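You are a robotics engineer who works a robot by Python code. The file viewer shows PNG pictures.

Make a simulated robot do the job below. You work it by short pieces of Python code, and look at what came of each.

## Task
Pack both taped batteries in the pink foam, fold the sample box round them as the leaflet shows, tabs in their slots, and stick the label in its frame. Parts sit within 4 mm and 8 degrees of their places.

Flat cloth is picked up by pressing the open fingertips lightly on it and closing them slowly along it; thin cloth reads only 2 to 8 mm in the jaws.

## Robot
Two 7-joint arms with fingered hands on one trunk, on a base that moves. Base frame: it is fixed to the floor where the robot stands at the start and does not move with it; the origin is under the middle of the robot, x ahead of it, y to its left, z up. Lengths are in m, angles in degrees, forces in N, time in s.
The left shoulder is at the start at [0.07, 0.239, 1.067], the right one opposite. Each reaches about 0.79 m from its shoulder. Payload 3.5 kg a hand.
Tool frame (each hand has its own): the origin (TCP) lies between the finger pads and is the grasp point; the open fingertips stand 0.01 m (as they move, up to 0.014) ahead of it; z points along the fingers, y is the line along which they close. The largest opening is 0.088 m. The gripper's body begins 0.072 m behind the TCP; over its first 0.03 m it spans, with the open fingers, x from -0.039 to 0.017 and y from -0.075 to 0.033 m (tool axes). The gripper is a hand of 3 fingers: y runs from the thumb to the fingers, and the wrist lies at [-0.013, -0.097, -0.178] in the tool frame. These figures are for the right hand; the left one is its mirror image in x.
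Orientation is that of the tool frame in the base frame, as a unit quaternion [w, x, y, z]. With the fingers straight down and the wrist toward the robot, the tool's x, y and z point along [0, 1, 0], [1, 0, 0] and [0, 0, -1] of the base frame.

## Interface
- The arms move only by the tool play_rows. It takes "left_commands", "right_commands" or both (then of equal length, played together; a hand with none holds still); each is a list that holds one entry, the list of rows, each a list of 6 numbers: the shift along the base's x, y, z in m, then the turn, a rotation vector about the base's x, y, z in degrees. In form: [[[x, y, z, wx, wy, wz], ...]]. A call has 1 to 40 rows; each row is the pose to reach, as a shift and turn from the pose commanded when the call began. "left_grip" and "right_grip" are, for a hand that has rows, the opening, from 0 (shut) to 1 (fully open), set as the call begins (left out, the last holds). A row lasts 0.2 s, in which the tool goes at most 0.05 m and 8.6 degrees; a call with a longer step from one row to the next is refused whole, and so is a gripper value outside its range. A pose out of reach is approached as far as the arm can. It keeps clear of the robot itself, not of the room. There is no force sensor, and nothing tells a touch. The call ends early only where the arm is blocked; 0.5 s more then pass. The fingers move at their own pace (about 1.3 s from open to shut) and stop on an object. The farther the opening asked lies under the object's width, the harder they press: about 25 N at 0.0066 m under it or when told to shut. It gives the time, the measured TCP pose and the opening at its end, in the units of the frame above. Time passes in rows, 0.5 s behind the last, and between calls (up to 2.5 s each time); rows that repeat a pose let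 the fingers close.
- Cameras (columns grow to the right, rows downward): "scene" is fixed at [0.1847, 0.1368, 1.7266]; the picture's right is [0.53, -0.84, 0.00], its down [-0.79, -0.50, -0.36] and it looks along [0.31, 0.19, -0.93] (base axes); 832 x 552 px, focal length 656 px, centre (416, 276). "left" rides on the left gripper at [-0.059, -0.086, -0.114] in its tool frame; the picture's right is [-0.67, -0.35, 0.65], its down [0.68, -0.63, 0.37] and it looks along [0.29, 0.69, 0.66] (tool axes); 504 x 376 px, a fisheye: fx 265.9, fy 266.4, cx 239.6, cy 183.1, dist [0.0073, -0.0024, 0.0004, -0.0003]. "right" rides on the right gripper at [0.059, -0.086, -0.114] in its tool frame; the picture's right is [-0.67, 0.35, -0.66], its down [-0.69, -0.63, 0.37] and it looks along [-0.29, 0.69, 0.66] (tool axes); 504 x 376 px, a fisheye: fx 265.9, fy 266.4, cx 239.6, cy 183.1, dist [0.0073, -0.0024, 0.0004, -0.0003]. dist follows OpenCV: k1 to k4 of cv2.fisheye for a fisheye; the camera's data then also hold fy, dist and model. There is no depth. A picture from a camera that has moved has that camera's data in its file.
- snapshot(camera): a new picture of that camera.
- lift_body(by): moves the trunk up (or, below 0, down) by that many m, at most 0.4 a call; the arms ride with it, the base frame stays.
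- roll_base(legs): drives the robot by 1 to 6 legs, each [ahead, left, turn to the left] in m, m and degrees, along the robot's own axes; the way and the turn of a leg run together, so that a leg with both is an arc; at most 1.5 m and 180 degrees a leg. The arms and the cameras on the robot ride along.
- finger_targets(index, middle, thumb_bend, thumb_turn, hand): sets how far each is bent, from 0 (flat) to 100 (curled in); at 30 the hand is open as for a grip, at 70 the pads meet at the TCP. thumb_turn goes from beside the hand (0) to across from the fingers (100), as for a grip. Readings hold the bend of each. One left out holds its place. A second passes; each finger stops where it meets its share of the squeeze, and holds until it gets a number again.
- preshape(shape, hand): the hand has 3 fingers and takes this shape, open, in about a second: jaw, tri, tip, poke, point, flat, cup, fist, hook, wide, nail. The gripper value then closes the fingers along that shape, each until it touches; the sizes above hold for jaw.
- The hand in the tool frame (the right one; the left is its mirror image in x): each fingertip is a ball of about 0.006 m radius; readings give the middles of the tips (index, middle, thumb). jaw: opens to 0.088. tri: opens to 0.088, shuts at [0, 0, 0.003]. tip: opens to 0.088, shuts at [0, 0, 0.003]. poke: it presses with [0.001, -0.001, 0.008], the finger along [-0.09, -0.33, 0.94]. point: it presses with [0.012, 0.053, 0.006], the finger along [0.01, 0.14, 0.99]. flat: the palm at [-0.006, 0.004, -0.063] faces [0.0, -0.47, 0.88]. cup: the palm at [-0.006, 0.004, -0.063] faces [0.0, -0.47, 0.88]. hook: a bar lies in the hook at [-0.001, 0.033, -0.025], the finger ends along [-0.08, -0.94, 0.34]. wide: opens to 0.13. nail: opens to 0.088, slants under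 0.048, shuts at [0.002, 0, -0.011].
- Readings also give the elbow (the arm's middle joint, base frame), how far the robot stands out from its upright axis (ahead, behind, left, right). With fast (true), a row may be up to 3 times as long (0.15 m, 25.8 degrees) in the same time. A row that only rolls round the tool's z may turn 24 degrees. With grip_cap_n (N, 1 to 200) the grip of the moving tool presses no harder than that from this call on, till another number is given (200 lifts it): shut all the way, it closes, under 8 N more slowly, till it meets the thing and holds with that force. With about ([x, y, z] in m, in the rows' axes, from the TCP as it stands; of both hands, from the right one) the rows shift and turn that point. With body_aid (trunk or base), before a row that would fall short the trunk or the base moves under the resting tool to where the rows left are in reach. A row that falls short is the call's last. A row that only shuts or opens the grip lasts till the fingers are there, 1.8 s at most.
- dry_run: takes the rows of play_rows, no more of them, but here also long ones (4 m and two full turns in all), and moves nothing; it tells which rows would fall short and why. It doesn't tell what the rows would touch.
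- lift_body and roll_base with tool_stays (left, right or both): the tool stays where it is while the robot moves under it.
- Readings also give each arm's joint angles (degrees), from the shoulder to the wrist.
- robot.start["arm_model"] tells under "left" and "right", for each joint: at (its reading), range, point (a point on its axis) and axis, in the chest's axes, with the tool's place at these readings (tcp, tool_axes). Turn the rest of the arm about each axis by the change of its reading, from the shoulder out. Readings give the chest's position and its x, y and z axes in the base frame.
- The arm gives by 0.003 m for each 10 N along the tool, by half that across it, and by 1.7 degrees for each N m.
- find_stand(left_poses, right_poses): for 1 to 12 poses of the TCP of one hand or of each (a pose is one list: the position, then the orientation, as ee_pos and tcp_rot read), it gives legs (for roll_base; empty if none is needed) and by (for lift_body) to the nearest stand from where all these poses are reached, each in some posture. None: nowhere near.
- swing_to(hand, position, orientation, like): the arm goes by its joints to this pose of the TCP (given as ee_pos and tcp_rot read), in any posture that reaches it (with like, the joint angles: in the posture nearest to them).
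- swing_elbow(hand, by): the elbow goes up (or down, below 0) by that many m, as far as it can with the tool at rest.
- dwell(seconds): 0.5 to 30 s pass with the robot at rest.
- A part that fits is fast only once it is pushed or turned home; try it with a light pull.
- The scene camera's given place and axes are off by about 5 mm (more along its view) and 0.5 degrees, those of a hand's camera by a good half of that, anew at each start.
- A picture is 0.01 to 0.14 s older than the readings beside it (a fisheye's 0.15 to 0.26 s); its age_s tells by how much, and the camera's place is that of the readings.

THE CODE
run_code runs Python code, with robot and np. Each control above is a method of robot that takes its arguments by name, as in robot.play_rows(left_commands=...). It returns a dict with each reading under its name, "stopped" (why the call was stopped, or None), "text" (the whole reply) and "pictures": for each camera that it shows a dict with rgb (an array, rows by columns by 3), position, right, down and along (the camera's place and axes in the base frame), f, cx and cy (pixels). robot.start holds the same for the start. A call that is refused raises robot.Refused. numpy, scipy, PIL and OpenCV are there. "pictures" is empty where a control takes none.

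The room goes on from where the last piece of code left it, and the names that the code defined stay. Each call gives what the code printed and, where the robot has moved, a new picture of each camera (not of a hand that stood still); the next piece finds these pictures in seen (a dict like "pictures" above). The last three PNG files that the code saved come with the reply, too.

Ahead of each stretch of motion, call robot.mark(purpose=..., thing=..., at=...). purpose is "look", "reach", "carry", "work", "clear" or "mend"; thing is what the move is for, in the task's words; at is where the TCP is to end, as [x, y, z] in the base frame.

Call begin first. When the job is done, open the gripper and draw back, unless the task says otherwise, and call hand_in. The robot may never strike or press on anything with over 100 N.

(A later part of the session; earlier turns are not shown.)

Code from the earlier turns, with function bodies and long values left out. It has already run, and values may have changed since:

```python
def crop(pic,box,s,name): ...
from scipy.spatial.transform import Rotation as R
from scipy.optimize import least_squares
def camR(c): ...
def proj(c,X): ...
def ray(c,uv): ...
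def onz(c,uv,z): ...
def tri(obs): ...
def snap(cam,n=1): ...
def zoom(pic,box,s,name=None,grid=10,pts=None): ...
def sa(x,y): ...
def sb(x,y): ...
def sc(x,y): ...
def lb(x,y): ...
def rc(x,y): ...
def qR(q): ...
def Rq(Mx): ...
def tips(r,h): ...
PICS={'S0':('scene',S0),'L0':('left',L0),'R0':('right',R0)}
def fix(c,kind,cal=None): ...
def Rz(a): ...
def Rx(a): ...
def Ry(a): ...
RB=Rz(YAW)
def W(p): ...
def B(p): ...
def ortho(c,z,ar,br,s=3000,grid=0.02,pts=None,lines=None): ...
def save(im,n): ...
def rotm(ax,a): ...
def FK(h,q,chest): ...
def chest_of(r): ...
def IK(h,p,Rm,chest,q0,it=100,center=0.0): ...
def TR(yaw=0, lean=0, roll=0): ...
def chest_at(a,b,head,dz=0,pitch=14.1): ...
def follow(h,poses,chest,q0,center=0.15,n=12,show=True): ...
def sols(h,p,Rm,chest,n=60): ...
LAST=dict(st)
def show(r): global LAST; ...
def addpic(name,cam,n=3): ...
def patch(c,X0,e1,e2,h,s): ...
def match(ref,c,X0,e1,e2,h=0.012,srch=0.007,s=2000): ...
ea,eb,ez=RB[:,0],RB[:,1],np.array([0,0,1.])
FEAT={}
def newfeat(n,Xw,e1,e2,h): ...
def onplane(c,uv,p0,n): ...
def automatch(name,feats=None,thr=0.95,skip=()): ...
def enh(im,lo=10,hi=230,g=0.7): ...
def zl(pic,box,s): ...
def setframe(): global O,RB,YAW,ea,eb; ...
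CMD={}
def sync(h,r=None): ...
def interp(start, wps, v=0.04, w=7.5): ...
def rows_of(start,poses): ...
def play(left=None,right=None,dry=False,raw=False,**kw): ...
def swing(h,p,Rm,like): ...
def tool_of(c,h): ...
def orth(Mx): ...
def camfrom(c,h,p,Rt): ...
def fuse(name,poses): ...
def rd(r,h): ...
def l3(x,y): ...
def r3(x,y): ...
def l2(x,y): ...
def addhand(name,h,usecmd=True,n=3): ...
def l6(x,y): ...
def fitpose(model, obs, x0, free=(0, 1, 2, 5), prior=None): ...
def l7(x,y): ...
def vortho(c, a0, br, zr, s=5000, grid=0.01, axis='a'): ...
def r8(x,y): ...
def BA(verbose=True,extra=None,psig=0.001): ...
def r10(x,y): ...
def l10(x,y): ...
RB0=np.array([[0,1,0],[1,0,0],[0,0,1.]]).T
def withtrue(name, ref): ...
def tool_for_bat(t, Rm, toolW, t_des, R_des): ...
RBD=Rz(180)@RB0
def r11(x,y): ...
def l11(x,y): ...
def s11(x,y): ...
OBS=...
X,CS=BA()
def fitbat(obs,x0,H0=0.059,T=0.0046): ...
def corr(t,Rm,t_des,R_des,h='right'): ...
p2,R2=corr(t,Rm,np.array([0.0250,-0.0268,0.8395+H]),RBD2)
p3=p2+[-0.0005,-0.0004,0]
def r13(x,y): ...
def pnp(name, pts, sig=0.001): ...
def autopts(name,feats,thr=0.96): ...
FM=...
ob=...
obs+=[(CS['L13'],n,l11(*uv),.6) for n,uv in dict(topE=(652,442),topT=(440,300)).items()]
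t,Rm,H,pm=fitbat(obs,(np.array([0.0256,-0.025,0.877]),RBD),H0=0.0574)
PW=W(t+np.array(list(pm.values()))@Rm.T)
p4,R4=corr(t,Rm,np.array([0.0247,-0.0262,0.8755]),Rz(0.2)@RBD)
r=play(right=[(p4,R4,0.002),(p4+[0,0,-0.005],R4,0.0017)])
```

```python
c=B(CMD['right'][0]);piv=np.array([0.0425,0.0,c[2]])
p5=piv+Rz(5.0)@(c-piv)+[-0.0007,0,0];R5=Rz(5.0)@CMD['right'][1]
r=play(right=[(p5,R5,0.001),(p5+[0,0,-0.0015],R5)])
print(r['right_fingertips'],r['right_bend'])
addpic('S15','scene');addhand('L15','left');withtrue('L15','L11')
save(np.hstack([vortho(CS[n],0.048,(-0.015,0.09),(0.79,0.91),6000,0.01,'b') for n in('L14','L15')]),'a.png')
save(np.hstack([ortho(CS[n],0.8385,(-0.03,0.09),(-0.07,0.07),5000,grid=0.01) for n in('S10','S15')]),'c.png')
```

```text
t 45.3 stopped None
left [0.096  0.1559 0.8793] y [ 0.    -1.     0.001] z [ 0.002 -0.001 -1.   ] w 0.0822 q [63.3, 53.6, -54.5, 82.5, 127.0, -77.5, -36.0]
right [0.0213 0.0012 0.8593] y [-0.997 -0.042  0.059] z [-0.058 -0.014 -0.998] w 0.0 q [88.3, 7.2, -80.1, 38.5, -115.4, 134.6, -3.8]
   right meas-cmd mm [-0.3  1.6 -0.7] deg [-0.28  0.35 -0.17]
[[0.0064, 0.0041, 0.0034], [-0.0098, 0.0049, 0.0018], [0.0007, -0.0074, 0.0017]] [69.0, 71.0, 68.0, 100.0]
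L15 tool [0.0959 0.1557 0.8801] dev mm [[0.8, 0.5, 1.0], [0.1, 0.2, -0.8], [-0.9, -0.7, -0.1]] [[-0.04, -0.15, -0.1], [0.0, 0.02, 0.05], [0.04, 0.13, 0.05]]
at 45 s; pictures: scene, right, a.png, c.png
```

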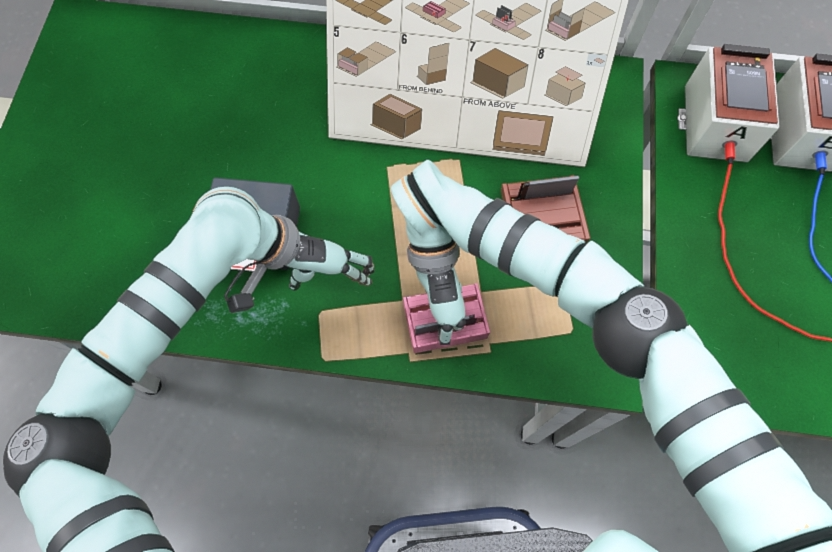

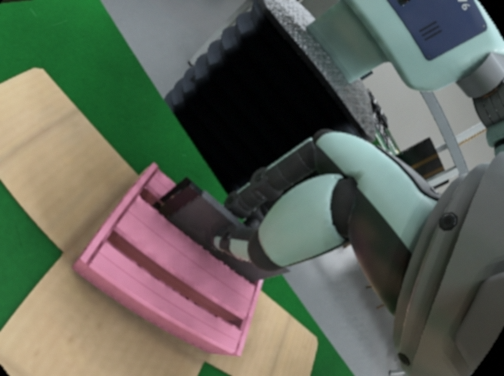

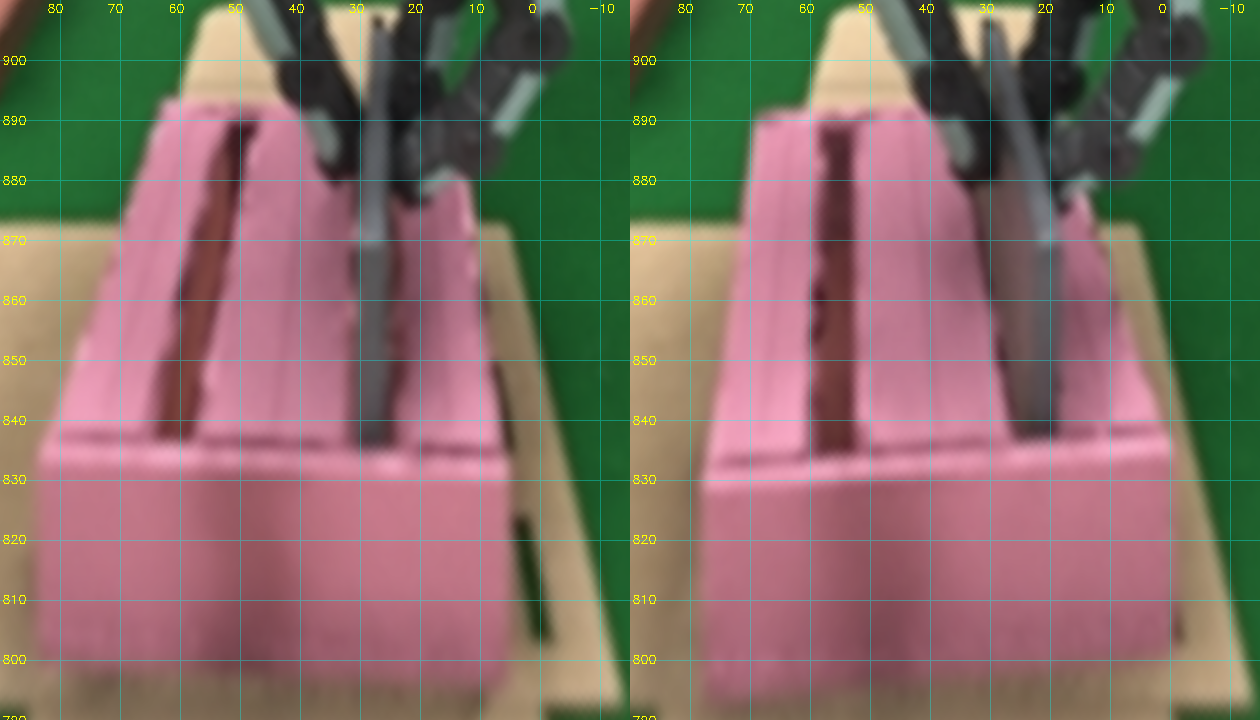

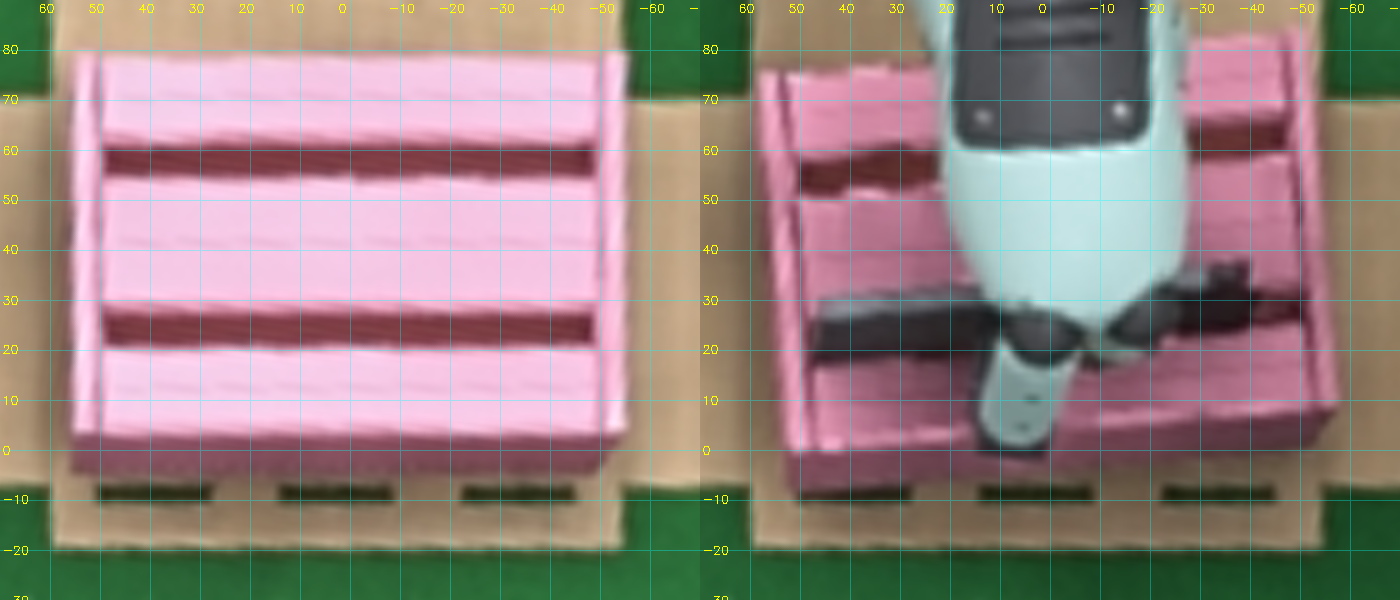

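```python
c=B(CMD['right'][0])
robot.mark(purpose='clear',thing='first taped battery',at=W(c+[0,0,0.04]).tolist())
r=play(right=[(c,None),(c,None),(c,None),(c+[0,0,0.004],None),(c+[0,0,0.04],None,0.012)],right_grip=0.25)
print(r['right_fingertips'],r['right_bend'])
addpic('S16','scene');addhand('L16','left');withtrue('L16','L11');addhand('R16','right')
save(np.hstack([vortho(CS[n],0.048,(-0.015,0.09),(0.79,0.91),6000,0.01,'b') for n in('L15','L16')]),'a.png')
save(np.hstack([ortho(CS[n],0.8385,(-0.03,0.09),(-0.07,0.07),5000,grid=0.01) for n in('S15','S16')]),'c.png')
```

```text
t 48.3 stopped None
left [0.096  0.156  0.8792] y [ 0.    -1.     0.001] z [ 0.002 -0.001 -1.   ] w 0.0822 q [63.3, 53.6, -54.5, 82.5, 127.0, -77.5, -36.0]
right [0.0221 0.0002 0.8978] y [-0.997 -0.042  0.058] z [-0.057 -0.015 -0.998] w 0.0209 q [91.6, 11.1, -79.1, 44.9, -114.0, 137.4, -1.4]
   right meas-cmd mm [ 0.4  0.6 -2.2] deg [-0.38  0.3  -0.17]
[[0.0052, 0.0168, 0.0022], [-0.0093, 0.0166, 0.0025], [0.0004, -0.0178, 0.0029]] [60.0, 60.0, 61.0, 100.0]
L16 tool [0.0959 0.1558 0.8801] dev mm [[0.8, 0.5, 0.9], [0.1, 0.3, -0.9], [-0.9, -0.8, -0.1]] [[-0.05, -0.14, -0.1], [0.01, 0.02, 0.05], [0.04, 0.13, 0.05]]
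R16 tool [0.0218 0.0006 0.8989] dev mm [[-0.2, 1.4, -0.1], [0.3, -0.4, -1.1], [-0.1, -1.0, 1.2]] [[-0.04, 0.14, -0.02], [-0.17, 0.08, -0.07], [0.21, -0.22, 0.1]]
at 48 s; pictures: scene, right, a.png, c.png
```

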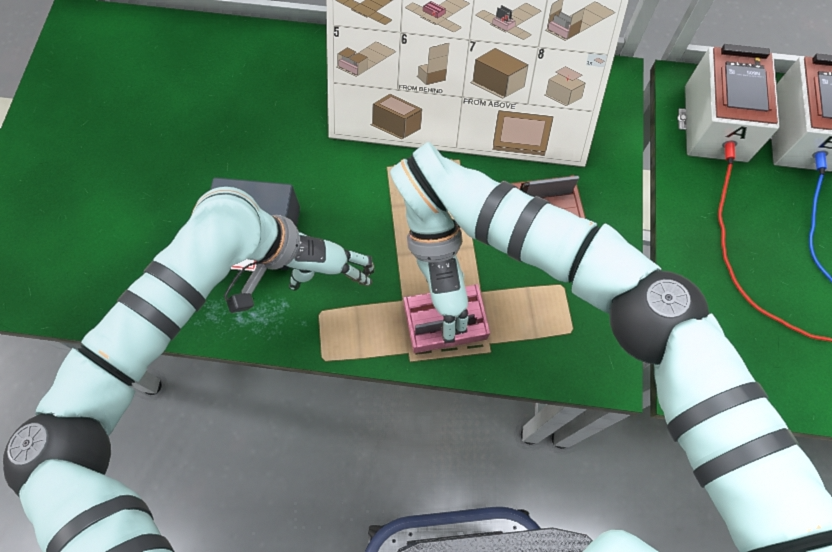

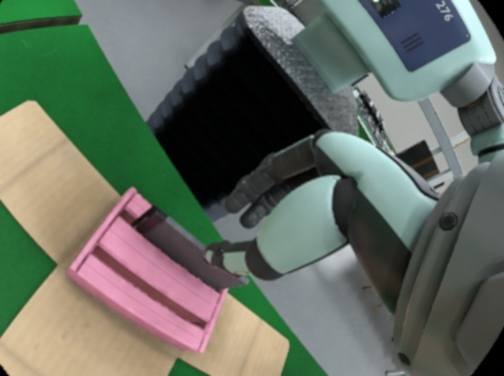

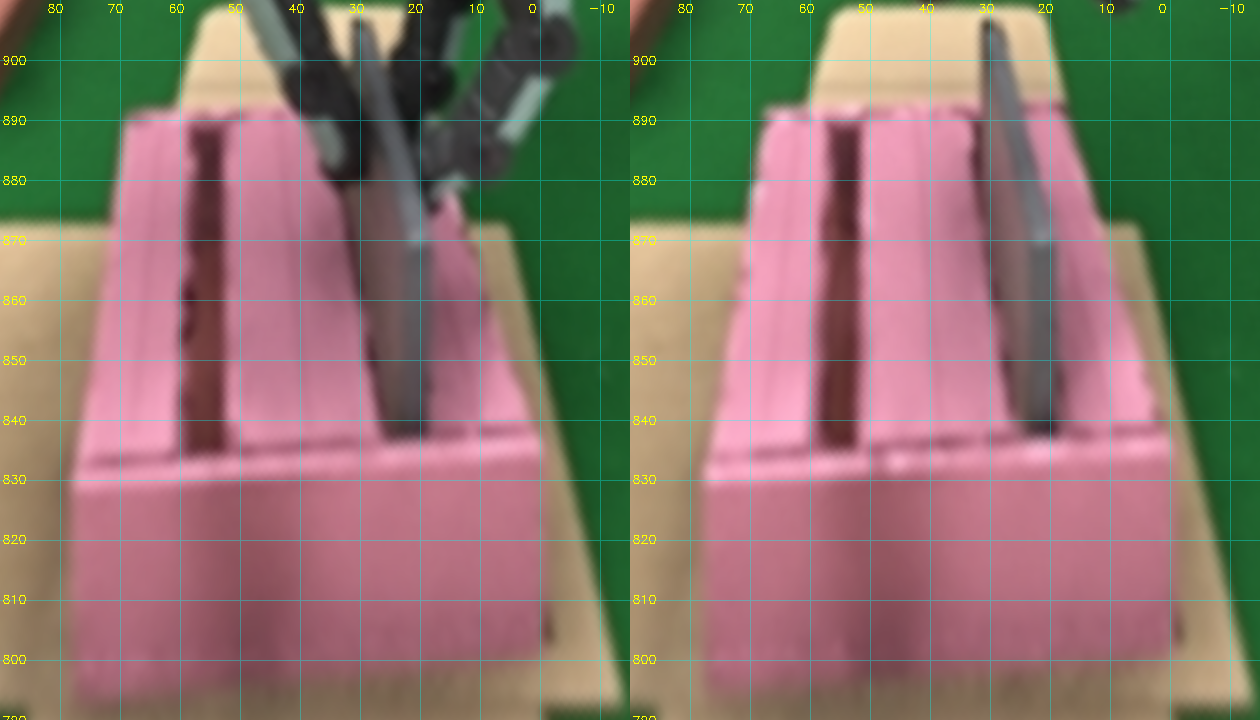

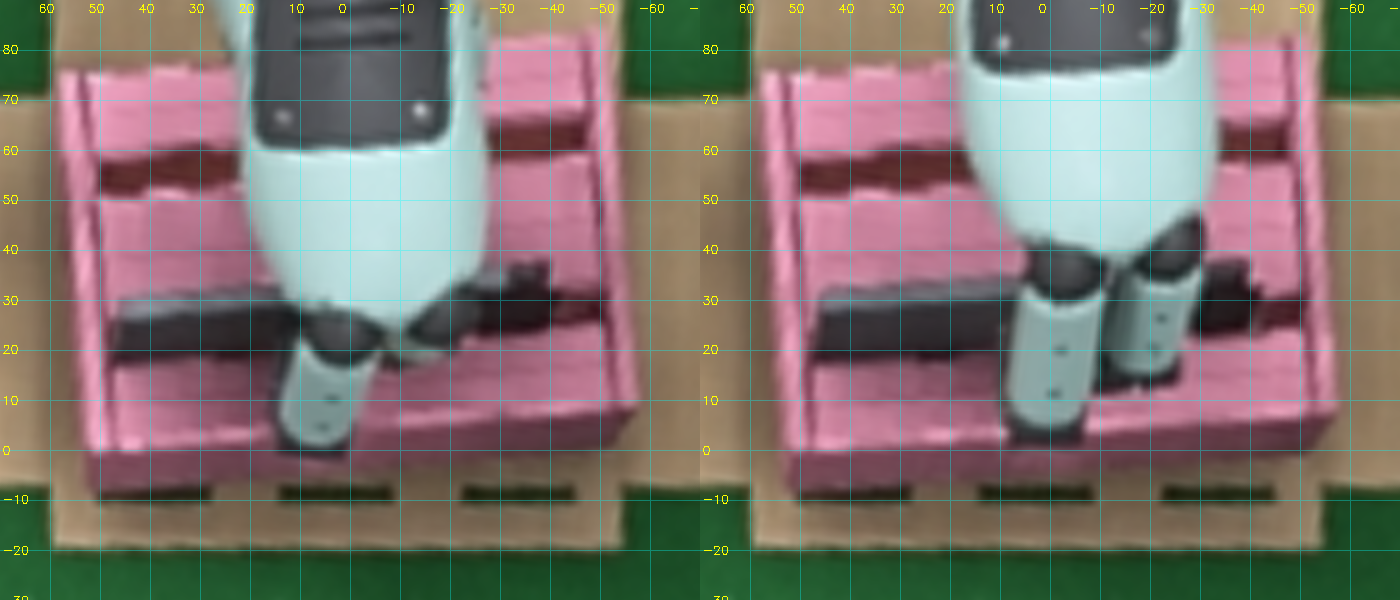

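```python
pb2=np.array([0.2232,-0.180,0.858])
robot.mark(purpose='reach',thing='second taped battery',at=W(pb2).tolist())
path=[([0.04,-0.02,0.905],TR(-160)),([0.09,-0.085,0.908],TR(-90)),([0.17,-0.15,0.905],TR(-30)),(pb2+[0,0,0.035],TR(1.1)),(pb2+[0,0,0.026],TR(1.1))]
play(right=path,dry=True)
r=play(right=path,right_grip=0.32)
addhand('R17','right');addpic('S17','scene')
zoom(CS['R17'],(45,125,265,345),6,'a.png',pts=proj(CS['R17'],np.array([X[n] for n in['rackFL','rackFR','rackBL','b2T','b2R']])))
save(np.hstack([ortho(CS[n],0.8671,(0.13,0.26),(-0.245,-0.105),5000,grid=0.01) for n in('S16','R17')]),'c.png')
save(ortho(CS['S17'],0.8385,(-0.03,0.09),(-0.07,0.07),8000,grid=0.01),'b.png')
```

```text
27 rows every row is in reach
right fingertips at the last pose, as now bent (base frame): [[0.715, 0.236, 0.88], [0.724, 0.225, 0.88], [0.691, 0.21, 0.88]]
t 54.7 stopped None
left [0.0961 0.1553 0.8795] y [ 0.    -1.    -0.001] z [ 0.003  0.001 -1.   ] w 0.0822 q [63.6, 53.9, -54.4, 82.9, 127.1, -77.6, -35.6]
right [ 0.2242 -0.1794  0.8815] y [1.    0.017 0.004] z [ 0.004  0.002 -1.   ] w 0.0292 q [93.1, 45.6, -98.5, 73.3, -127.8, 49.9, -129.2]
   right meas-cmd mm [ 1.   0.6 -2.5] deg [ 0.1  -0.21 -0.15]
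R17 tool [ 0.2238 -0.1793  0.8826] dev mm [[0.2, 0.7, -0.4], [0.4, -0.0, -1.1], [-0.6, -0.7, 1.4]] [[-0.02, -0.12, -0.0], [0.06, -0.04, -0.08], [-0.04, 0.16, 0.08]]
at 55 s; pictures: scene, right, a.png, c.png, b.png
```

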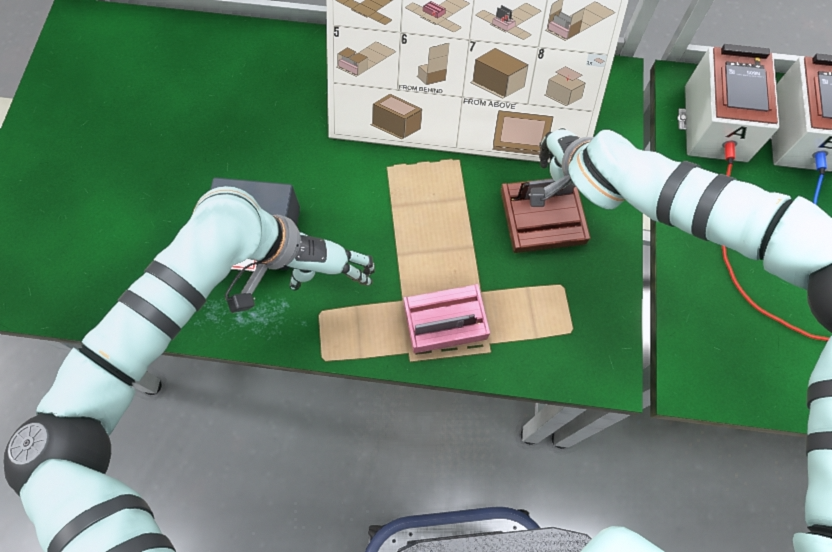

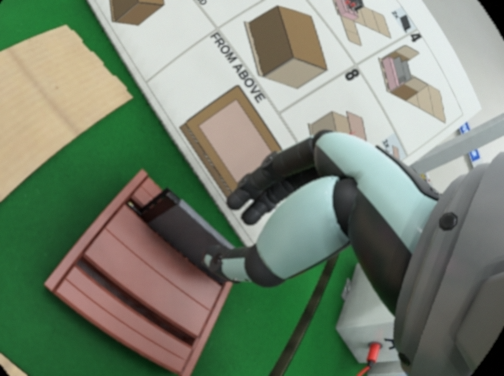

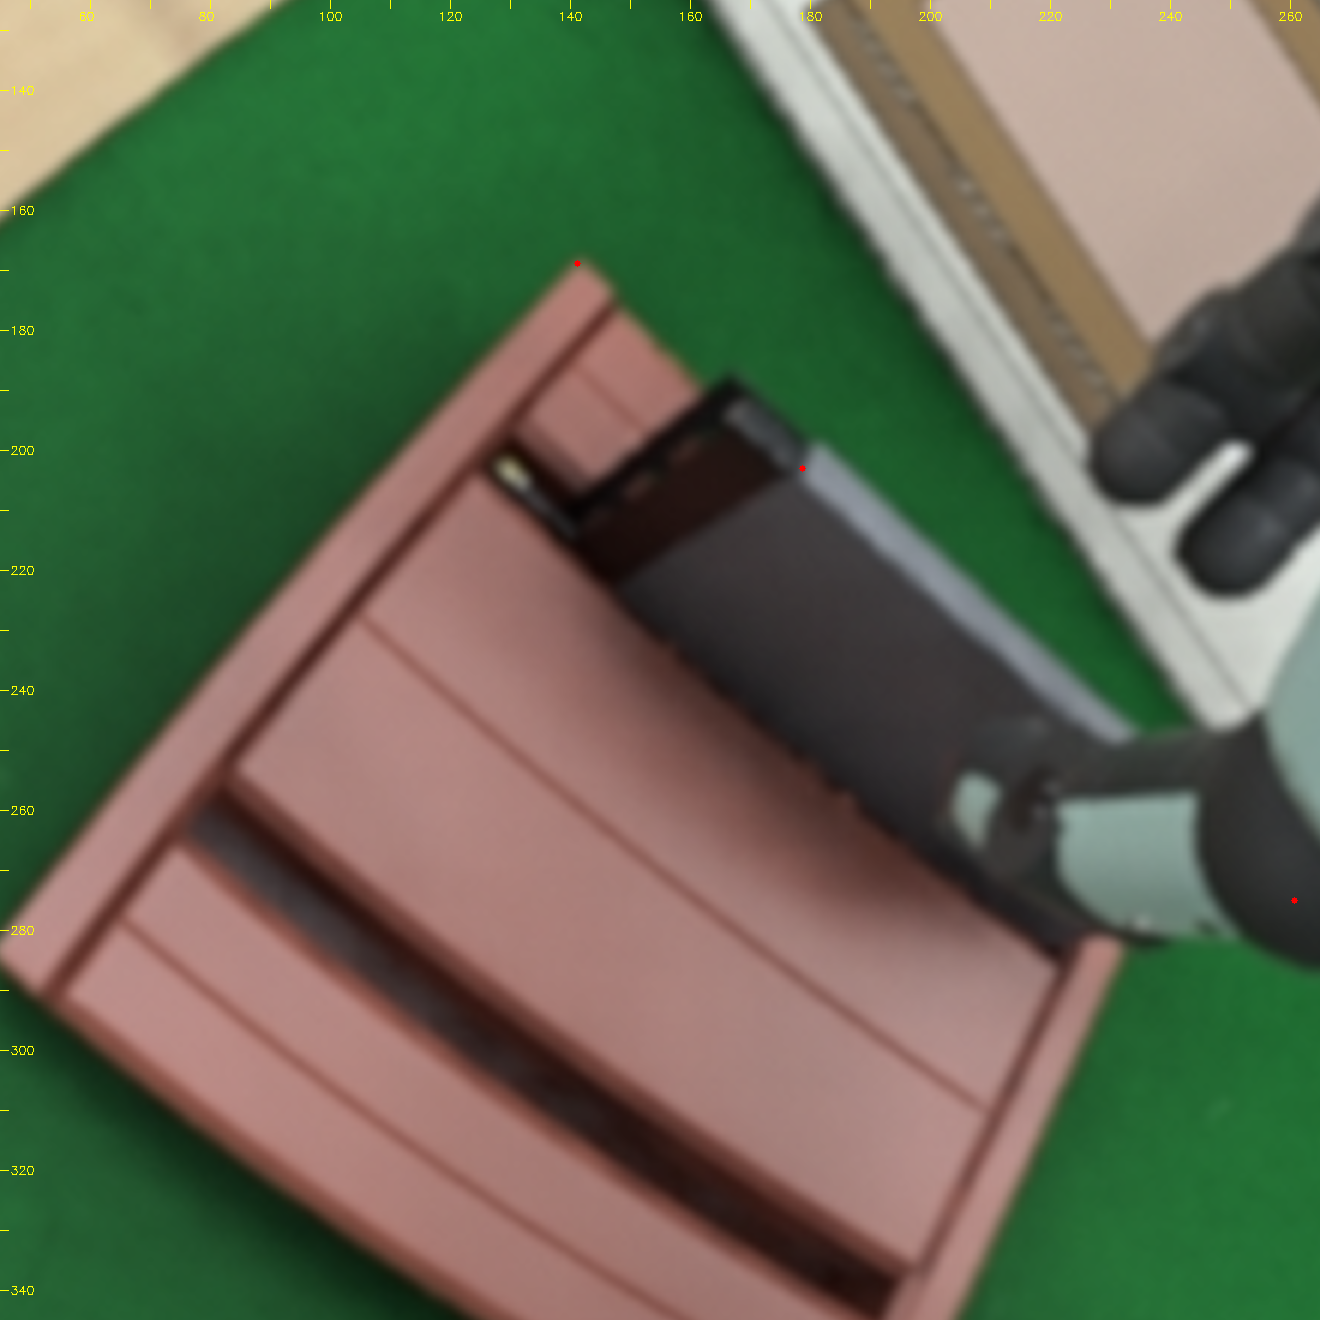

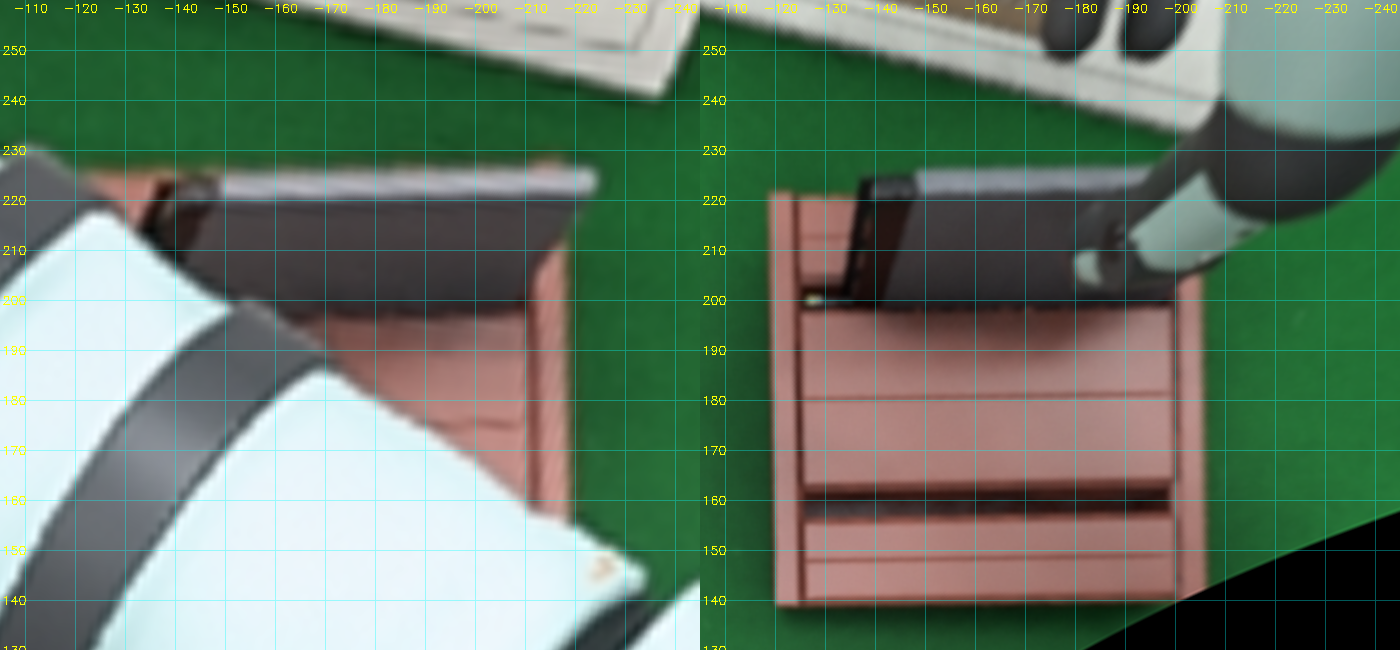

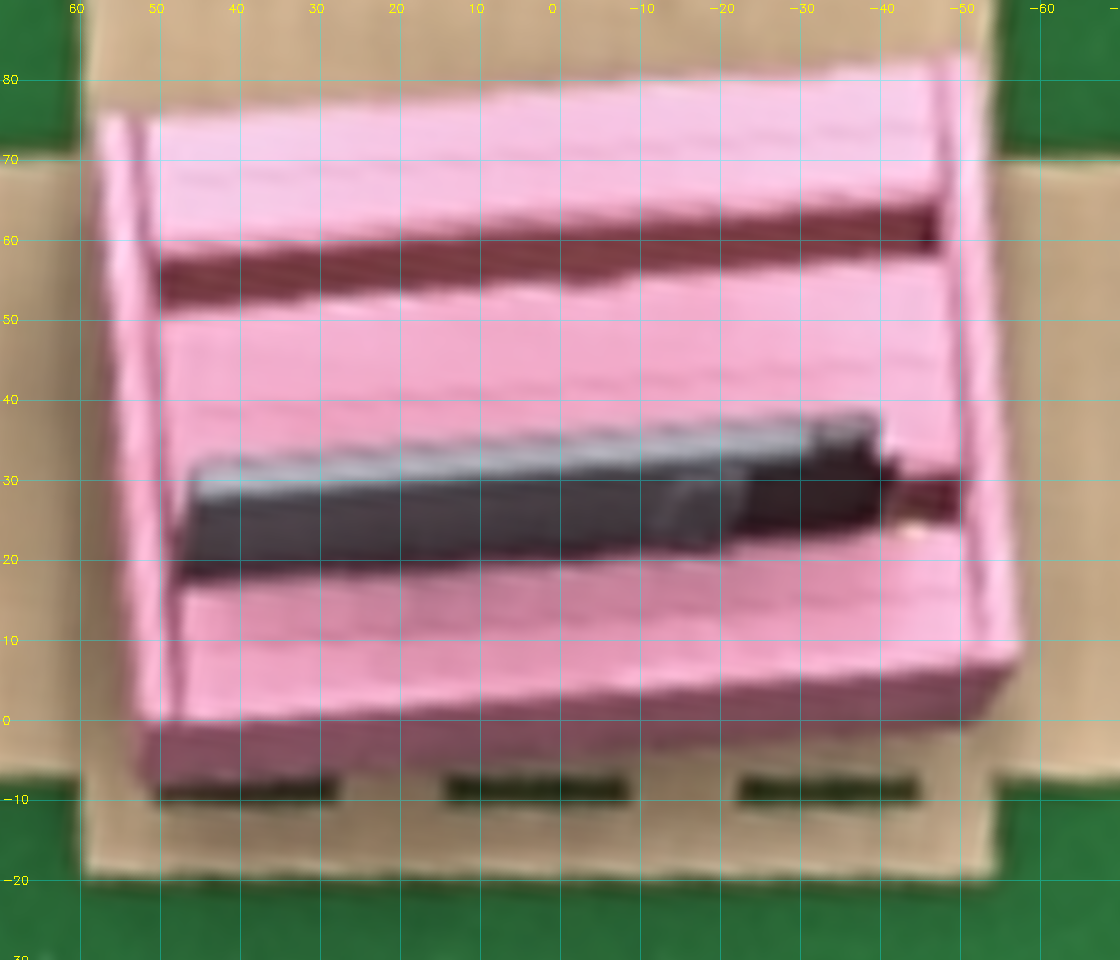

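```python
pb2=np.array([0.2240,-0.180,0.858])
r=play(right=[(pb2,TR(1.1),0.01)])
r=play(right=[(pb2,TR(1.1))],right_grip=0.0,grip_cap_n=9)
print(r['right_fingertips'],r['right_bend'])
assert r['right_width']<0.008
robot.mark(purpose='carry',thing='second taped battery',at=W([0.056,0.003,0.86]).tolist())
r=play(right=[(pb2+[0,0,0.012],None,0.006),(pb2+[0,0,0.042],None,0.015)])
print(r['right_fingertips'],r['right_bend'])
addhand('R18','right')
zoom(CS['R18'],(85,135,305,335),6,'a.png')
for dz,da,pit in((0,0,0),(-0.05,0.02,4)):
    ch=chest_of(LAST);ch=(ch[0]+np.array([0,0,dz])+da*ea,R.from_rotvec(eb*np.radians(pit)).as_matrix()@ch[1])
    follow('right',[(W([0.09,-0.085,0.935]),TR(-90)),(W([0.056,0.003,0.9]),TR(-176)),(W([0.056,0.003,0.858]),TR(-176)),(W([0.056,0.003,0.858]),TR(-176,-4))],ch,LAST['right_joint angles'])
```

```text
t 55.7 stopped None
left [0.0961 0.1553 0.8795] y [ 0.    -1.    -0.001] z [ 0.003  0.001 -1.   ] w 0.0822 q [63.6, 53.9, -54.4, 83.0, 127.1, -77.6, -35.6]
right [ 0.225  -0.1776  0.8559] y [1.    0.017 0.004] z [ 0.004  0.002 -1.   ] w 0.0292 q [90.5, 43.5, -98.7, 70.7, -129.5, 47.7, -127.5]
   right meas-cmd mm [ 1.   2.4 -2.1] deg [ 0.1  -0.21 -0.15]
t 57.6 stopped None
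left [0.0961 0.1552 0.8795] y [ 0.    -1.    -0.001] z [ 0.003  0.001 -1.   ] w 0.0822 q [63.6, 53.9, -54.4, 83.0, 127.1, -77.6, -35.6]
right [ 0.2248 -0.1775  0.8556] y [1.    0.017 0.004] z [ 0.004  0.002 -1.   ] w 0.0017 q [90.5, 43.5, -98.7, 70.8, -129.5, 47.7, -127.5]
   right meas-cmd mm [ 0.8  2.5 -2.4] deg [ 0.1  -0.21 -0.15]
[[0.0034, 0.0047, 0.0036], [-0.0089, 0.0047, 0.0032], [-0.0008, -0.0076, 0.0019]] [70.0, 70.0, 68.0, 100.0]
t 58.8 stopped None
left [0.0959 0.1554 0.8796] y [ 0.    -1.    -0.001] z [ 0.003  0.001 -1.   ] w 0.0822 q [63.5, 53.9, -54.4, 82.9, 127.1, -77.6, -35.7]
right [ 0.2233 -0.1786  0.8978] y [1.    0.016 0.005] z [ 0.005  0.003 -1.   ] w 0.0012 q [94.8, 46.6, -98.5, 74.4, -126.5, 51.1, -130.5]
   right meas-cmd mm [-0.7  1.4 -2.2] deg [ 0.15 -0.31 -0.15]
[[0.0034, 0.0047, 0.0036], [-0.0089, 0.0047, 0.0032], [-0.0008, -0.0076, 0.0019]] [70.0, 70.0, 68.0, 100.0]
R18 tool [ 0.2236 -0.1791  0.8988] dev mm [[-0.1, 0.4, -0.2], [-0.3, 0.5, -1.0], [0.4, -0.9, 1.2]] [[-0.12, -0.13, -0.04], [0.13, -0.09, -0.06], [-0.02, 0.22, 0.1]]
right [ 0.09  -0.085  0.935] [ 115.   19. -115.   69. -111.  113.  -65.] err 0.0000 worst 0.0001 elbow [-0.08 -0.19  1.24] w [-0.01 -0.13  1.21]
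right [0.056 0.003 0.9  ] [  99.   -2. -104.   16.  -98.  141.  -24.] err 0.0002 worst 0.0008 elbow [-0.1  -0.11  1.13] w [-0.01 -0.08  1.12]
right [0.056 0.003 0.858] [  95.   -8. -124.    6.  -80.  139.  -28.] err 0.0086 worst 0.0086 elbow [-0.11 -0.1   1.09] w [-0.02 -0.07  1.09]
right [0.056 0.003 0.858] [  95.   -9. -131.    4.  -73.  143.  -31.] err 0.0291 worst 0.0291 elbow [-0.11 -0.1   1.09] w [-0.02 -0.07  1.09]
right [ 0.09  -0.085  0.935] [ 126.   25. -114.   77. -110.  117.  -65.] err 0.0000 worst 0.0001 elbow [-0.07 -0.21  1.23] w [-0.01 -0.14  1.2 ]
right [0.056 0.003 0.9  ] [ 111.   14. -102.   45.  -85.  129.   -3.] err 0.0001 worst 0.0002 elbow [-0.06 -0.17  1.14] w [ 0.03 -0.12  1.13]
right [0.056 0.003 0.858] [ 106.   11. -102.   42.  -86.  125.   -2.] err 0.0002 worst 0.0002 elbow [-0.06 -0.16  1.11] w [ 0.03 -0.11  1.09]
right [0.056 0.003 0.858] [ 105.    6. -105.   31.  -89.  136.  -14.] err 0.0001 worst 0.0002 elbow [-0.06 -0.14  1.1 ] w [ 0.02 -0.1   1.08]
at 59 s; pictures: scene, right, a.png
```

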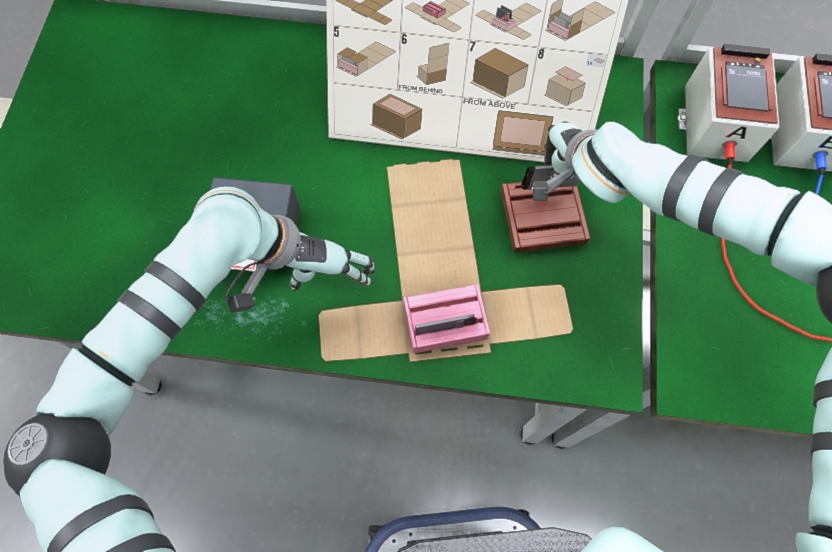

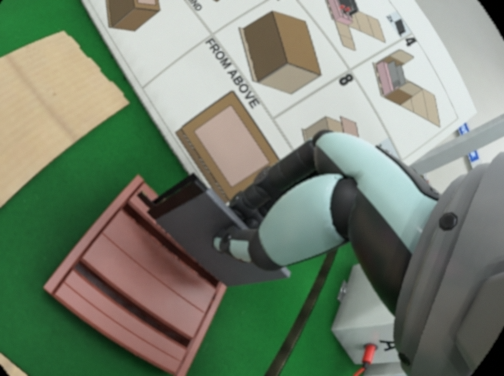

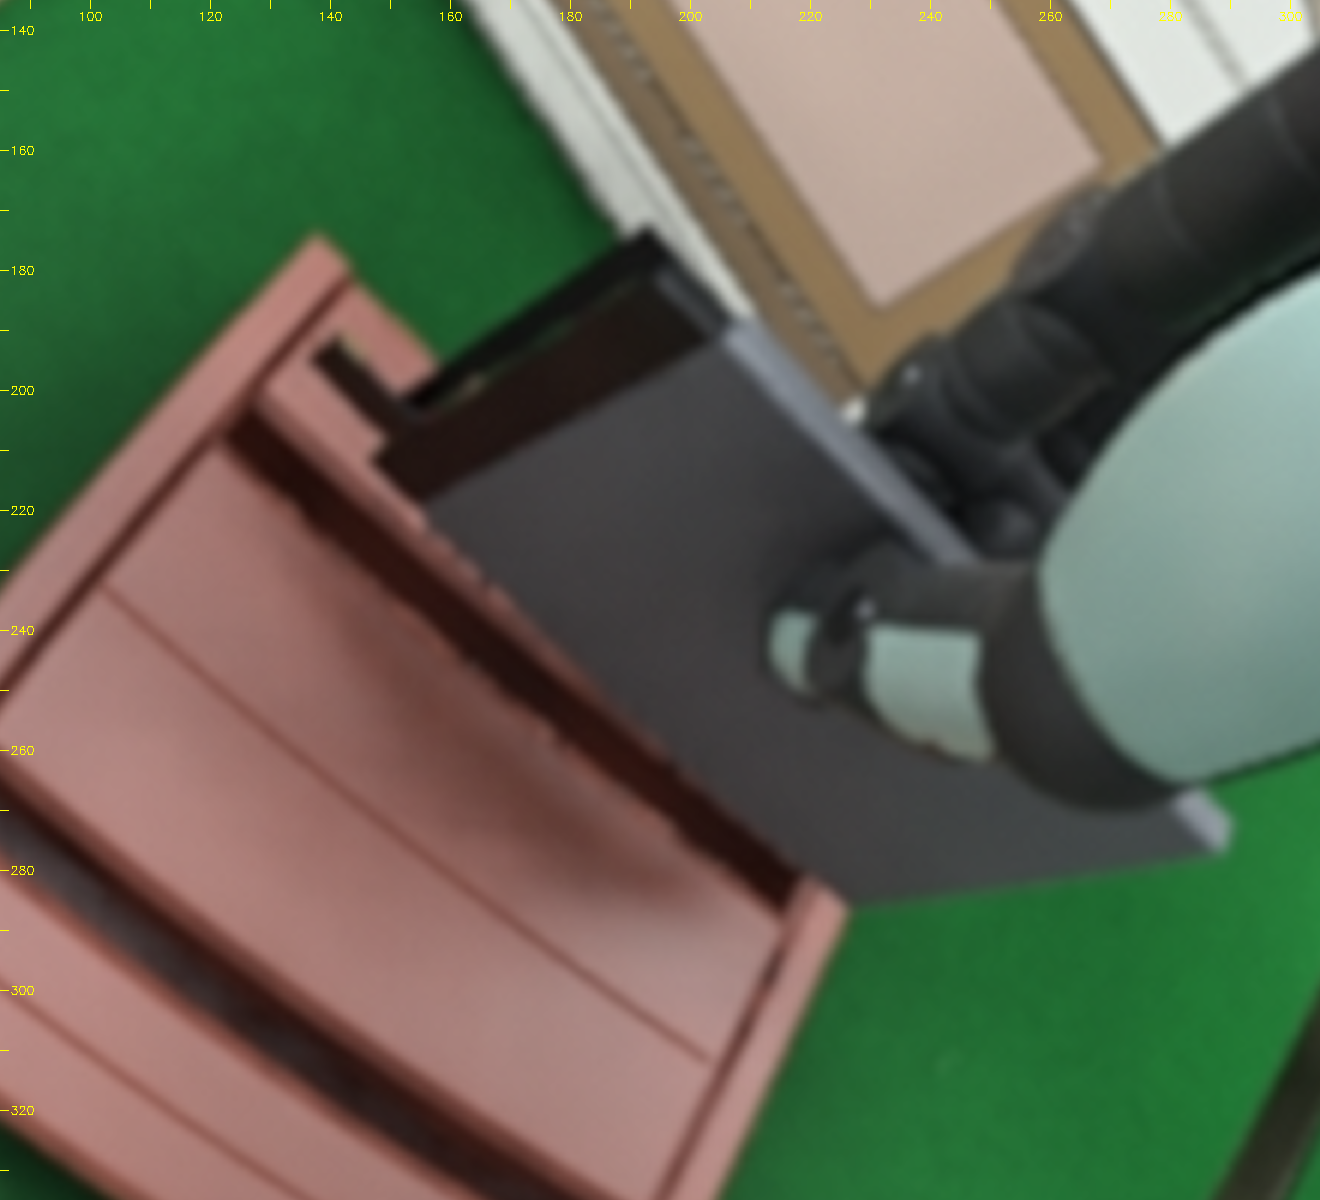

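```python
obs=[(CS['R18'],n,r10(*uv),.5) for n,uv in dict(topT=(733,328),fTt=(721,343),fTb=(428,503),fEb=(845,909),fEt=(1226,857),topE=(1231,838)).items()]
t,Rm,H,pm=fitbat(obs,(np.array([0.222,-0.149,0.909]),RB0),H0=0.0574)
tb2,Rb2,tool2=t,Rm,PICS['R18'][1]['tool']
before={h:rd(LAST,h) for h in('left','right')}
r=robot.lift_body(by=-0.05,tool_stays='both');show(r);print(r['chest position'],r['chest axes'],r['right_fingertips'])
for h in('left','right'): print(h,(rd(r,h)[0]-before[h][0])@RB*1000,np.degrees(R.from_matrix(rd(r,h)[1]@before[h][1].T).as_rotvec())@RB)
```

```text
res [ 0.7 -1.1  0.5 -0.5 -1.4  1.9  2.1 -1.8 -1.1  0.6 -0.7  1. ] H 0.0606
t [ 0.2226 -0.1505  0.9102] rot deg [ 1.23 -0.9  -1.72] sd [0.64 0.26 0.73 0.42 0.56 0.39 1.11]
{'botE': [0.2213, -0.2241, 0.848], 'tapeB': [0.2239, -0.1382, 0.8509], 'gold': [0.2239, -0.129, 0.8652]}
t 60.3 stopped None
left [0.0948 0.1558 0.8802] y [ 0.    -1.    -0.001] z [ 0.004  0.001 -1.   ] w 0.0822 q [69.7, 60.9, -52.8, 91.7, 130.5, -79.6, -28.3]
right [ 0.2234 -0.1788  0.8981] y [1.    0.016 0.005] z [ 0.005  0.003 -1.   ] w 0.0012 q [103.8, 53.7, -97.6, 83.7, -126.2, 57.5, -131.4]
[0.1055, -0.0377, 1.101] [[0.7721, 0.6026, -0.2016], [-0.6153, 0.7883, -0.0003], [0.1587, 0.1243, 0.9795]] [[0.0034, 0.0047, 0.0036], [-0.0089, 0.0047, 0.0032], [-0.0008, -0.0076, 0.0019]]
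left [-1.0437  0.4591  0.6   ] [-0.0382 -0.108  -0.0001]
right [ 0.0925 -0.2036  0.3   ] [0. 0. 0.]
at 60 s; pictures: scene
```

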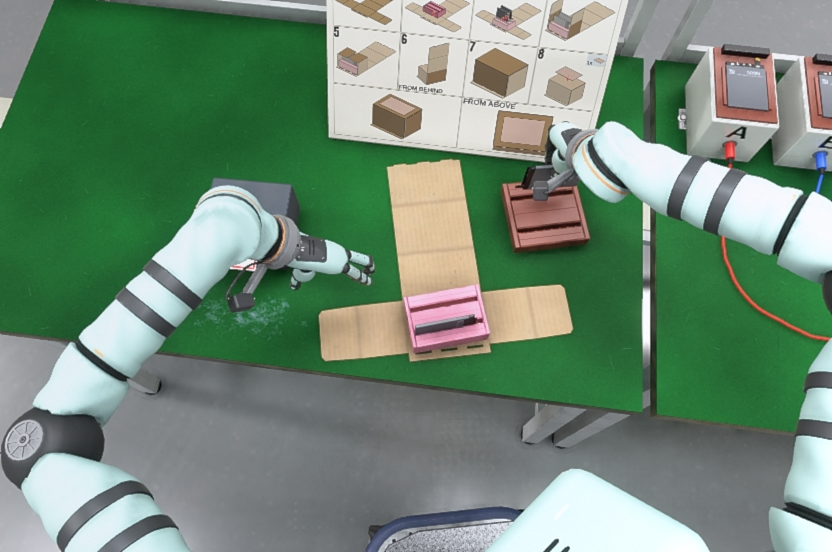

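```python
sc2=np.array([0.058,0.0013,0]);RBD4=Rz(4.0)@RBD
td=sc2+Rz(4)@np.array([0,-0.0267,0])+[0,0,0.9045]
pT,RT=tool_for_bat(tb2,Rb2,tool2,td,RBD4);print(pT,RB.T@RT)
path=[([0.19,-0.145,0.905],TR(-35)),([0.13,-0.08,0.908],TR(-97)),([0.08,-0.02,0.905],TR(-155)),(pT+[0,0,0.006],RT),(pT,RT)]
d=play(right=path+[(pT+[0,0,-0.04],RT)],dry=True)
assert 'every row is in reach' in d['text']
r=play(right=path)
print(r['right_fingertips'],r['right_bend'])
addhand('R19','right');addhand('L19','left');addpic('S19','scene')
zoom(CS['R19'],(90,120,330,340),5.5,'a.png')
zoom(CS['L19'],(170,10,340,175),7,'b.png')
zoom(CS['S19'],(385,255,510,370),10,'c.png')
```

```text
[0.0562 0.0033 0.8937] [[ 0.1172 -0.9931  0.0101]
 [-0.9929 -0.117   0.0221]
 [-0.0208 -0.0126 -0.9997]]
27 rows every row is in reach
right fingertips at the last pose, as now bent (base frame): [[0.459, 0.252, 0.849], [0.449, 0.261, 0.849], [0.465, 0.264, 0.85]]
t 66.0 stopped None
left [0.0957 0.1573 0.8806] y [ 0.    -1.     0.001] z [ 0.002 -0.001 -1.   ] w 0.0822 q [69.7, 60.8, -52.8, 91.7, 130.5, -79.7, -28.3]
right [0.0577 0.0059 0.8924] y [-0.993 -0.119 -0.008] z [ 0.006  0.017 -1.   ] w 0.0012 q [101.3, 13.8, -79.4, 46.0, -114.5, 140.6, -6.7]
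   right meas-cmd mm [ 1.5  2.6 -1.3] deg [-0.28  0.21  0.12]
[[0.0034, 0.0047, 0.0036], [-0.0089, 0.0047, 0.0032], [-0.0008, -0.0076, 0.0019]] [70.0, 70.0, 68.0, 100.0]
R19 tool [0.0566 0.0048 0.8929] dev mm [[-0.5, 0.5, -0.3], [1.0, 1.1, -0.5], [-0.5, -1.5, 0.8]] [[0.02, 0.12, 0.07], [-0.15, 0.04, 0.02], [0.13, -0.16, -0.1]]
L19 tool [0.0956 0.1559 0.8805] dev mm [[0.4, -0.4, 0.4], [0.2, 1.3, 0.1], [-0.6, -0.9, -0.5]] [[-0.03, -0.15, -0.03], [-0.01, 0.02, 0.02], [0.03, 0.13, 0.01]]
at 66 s; pictures: scene, right, a.png, b.png, c.png
```

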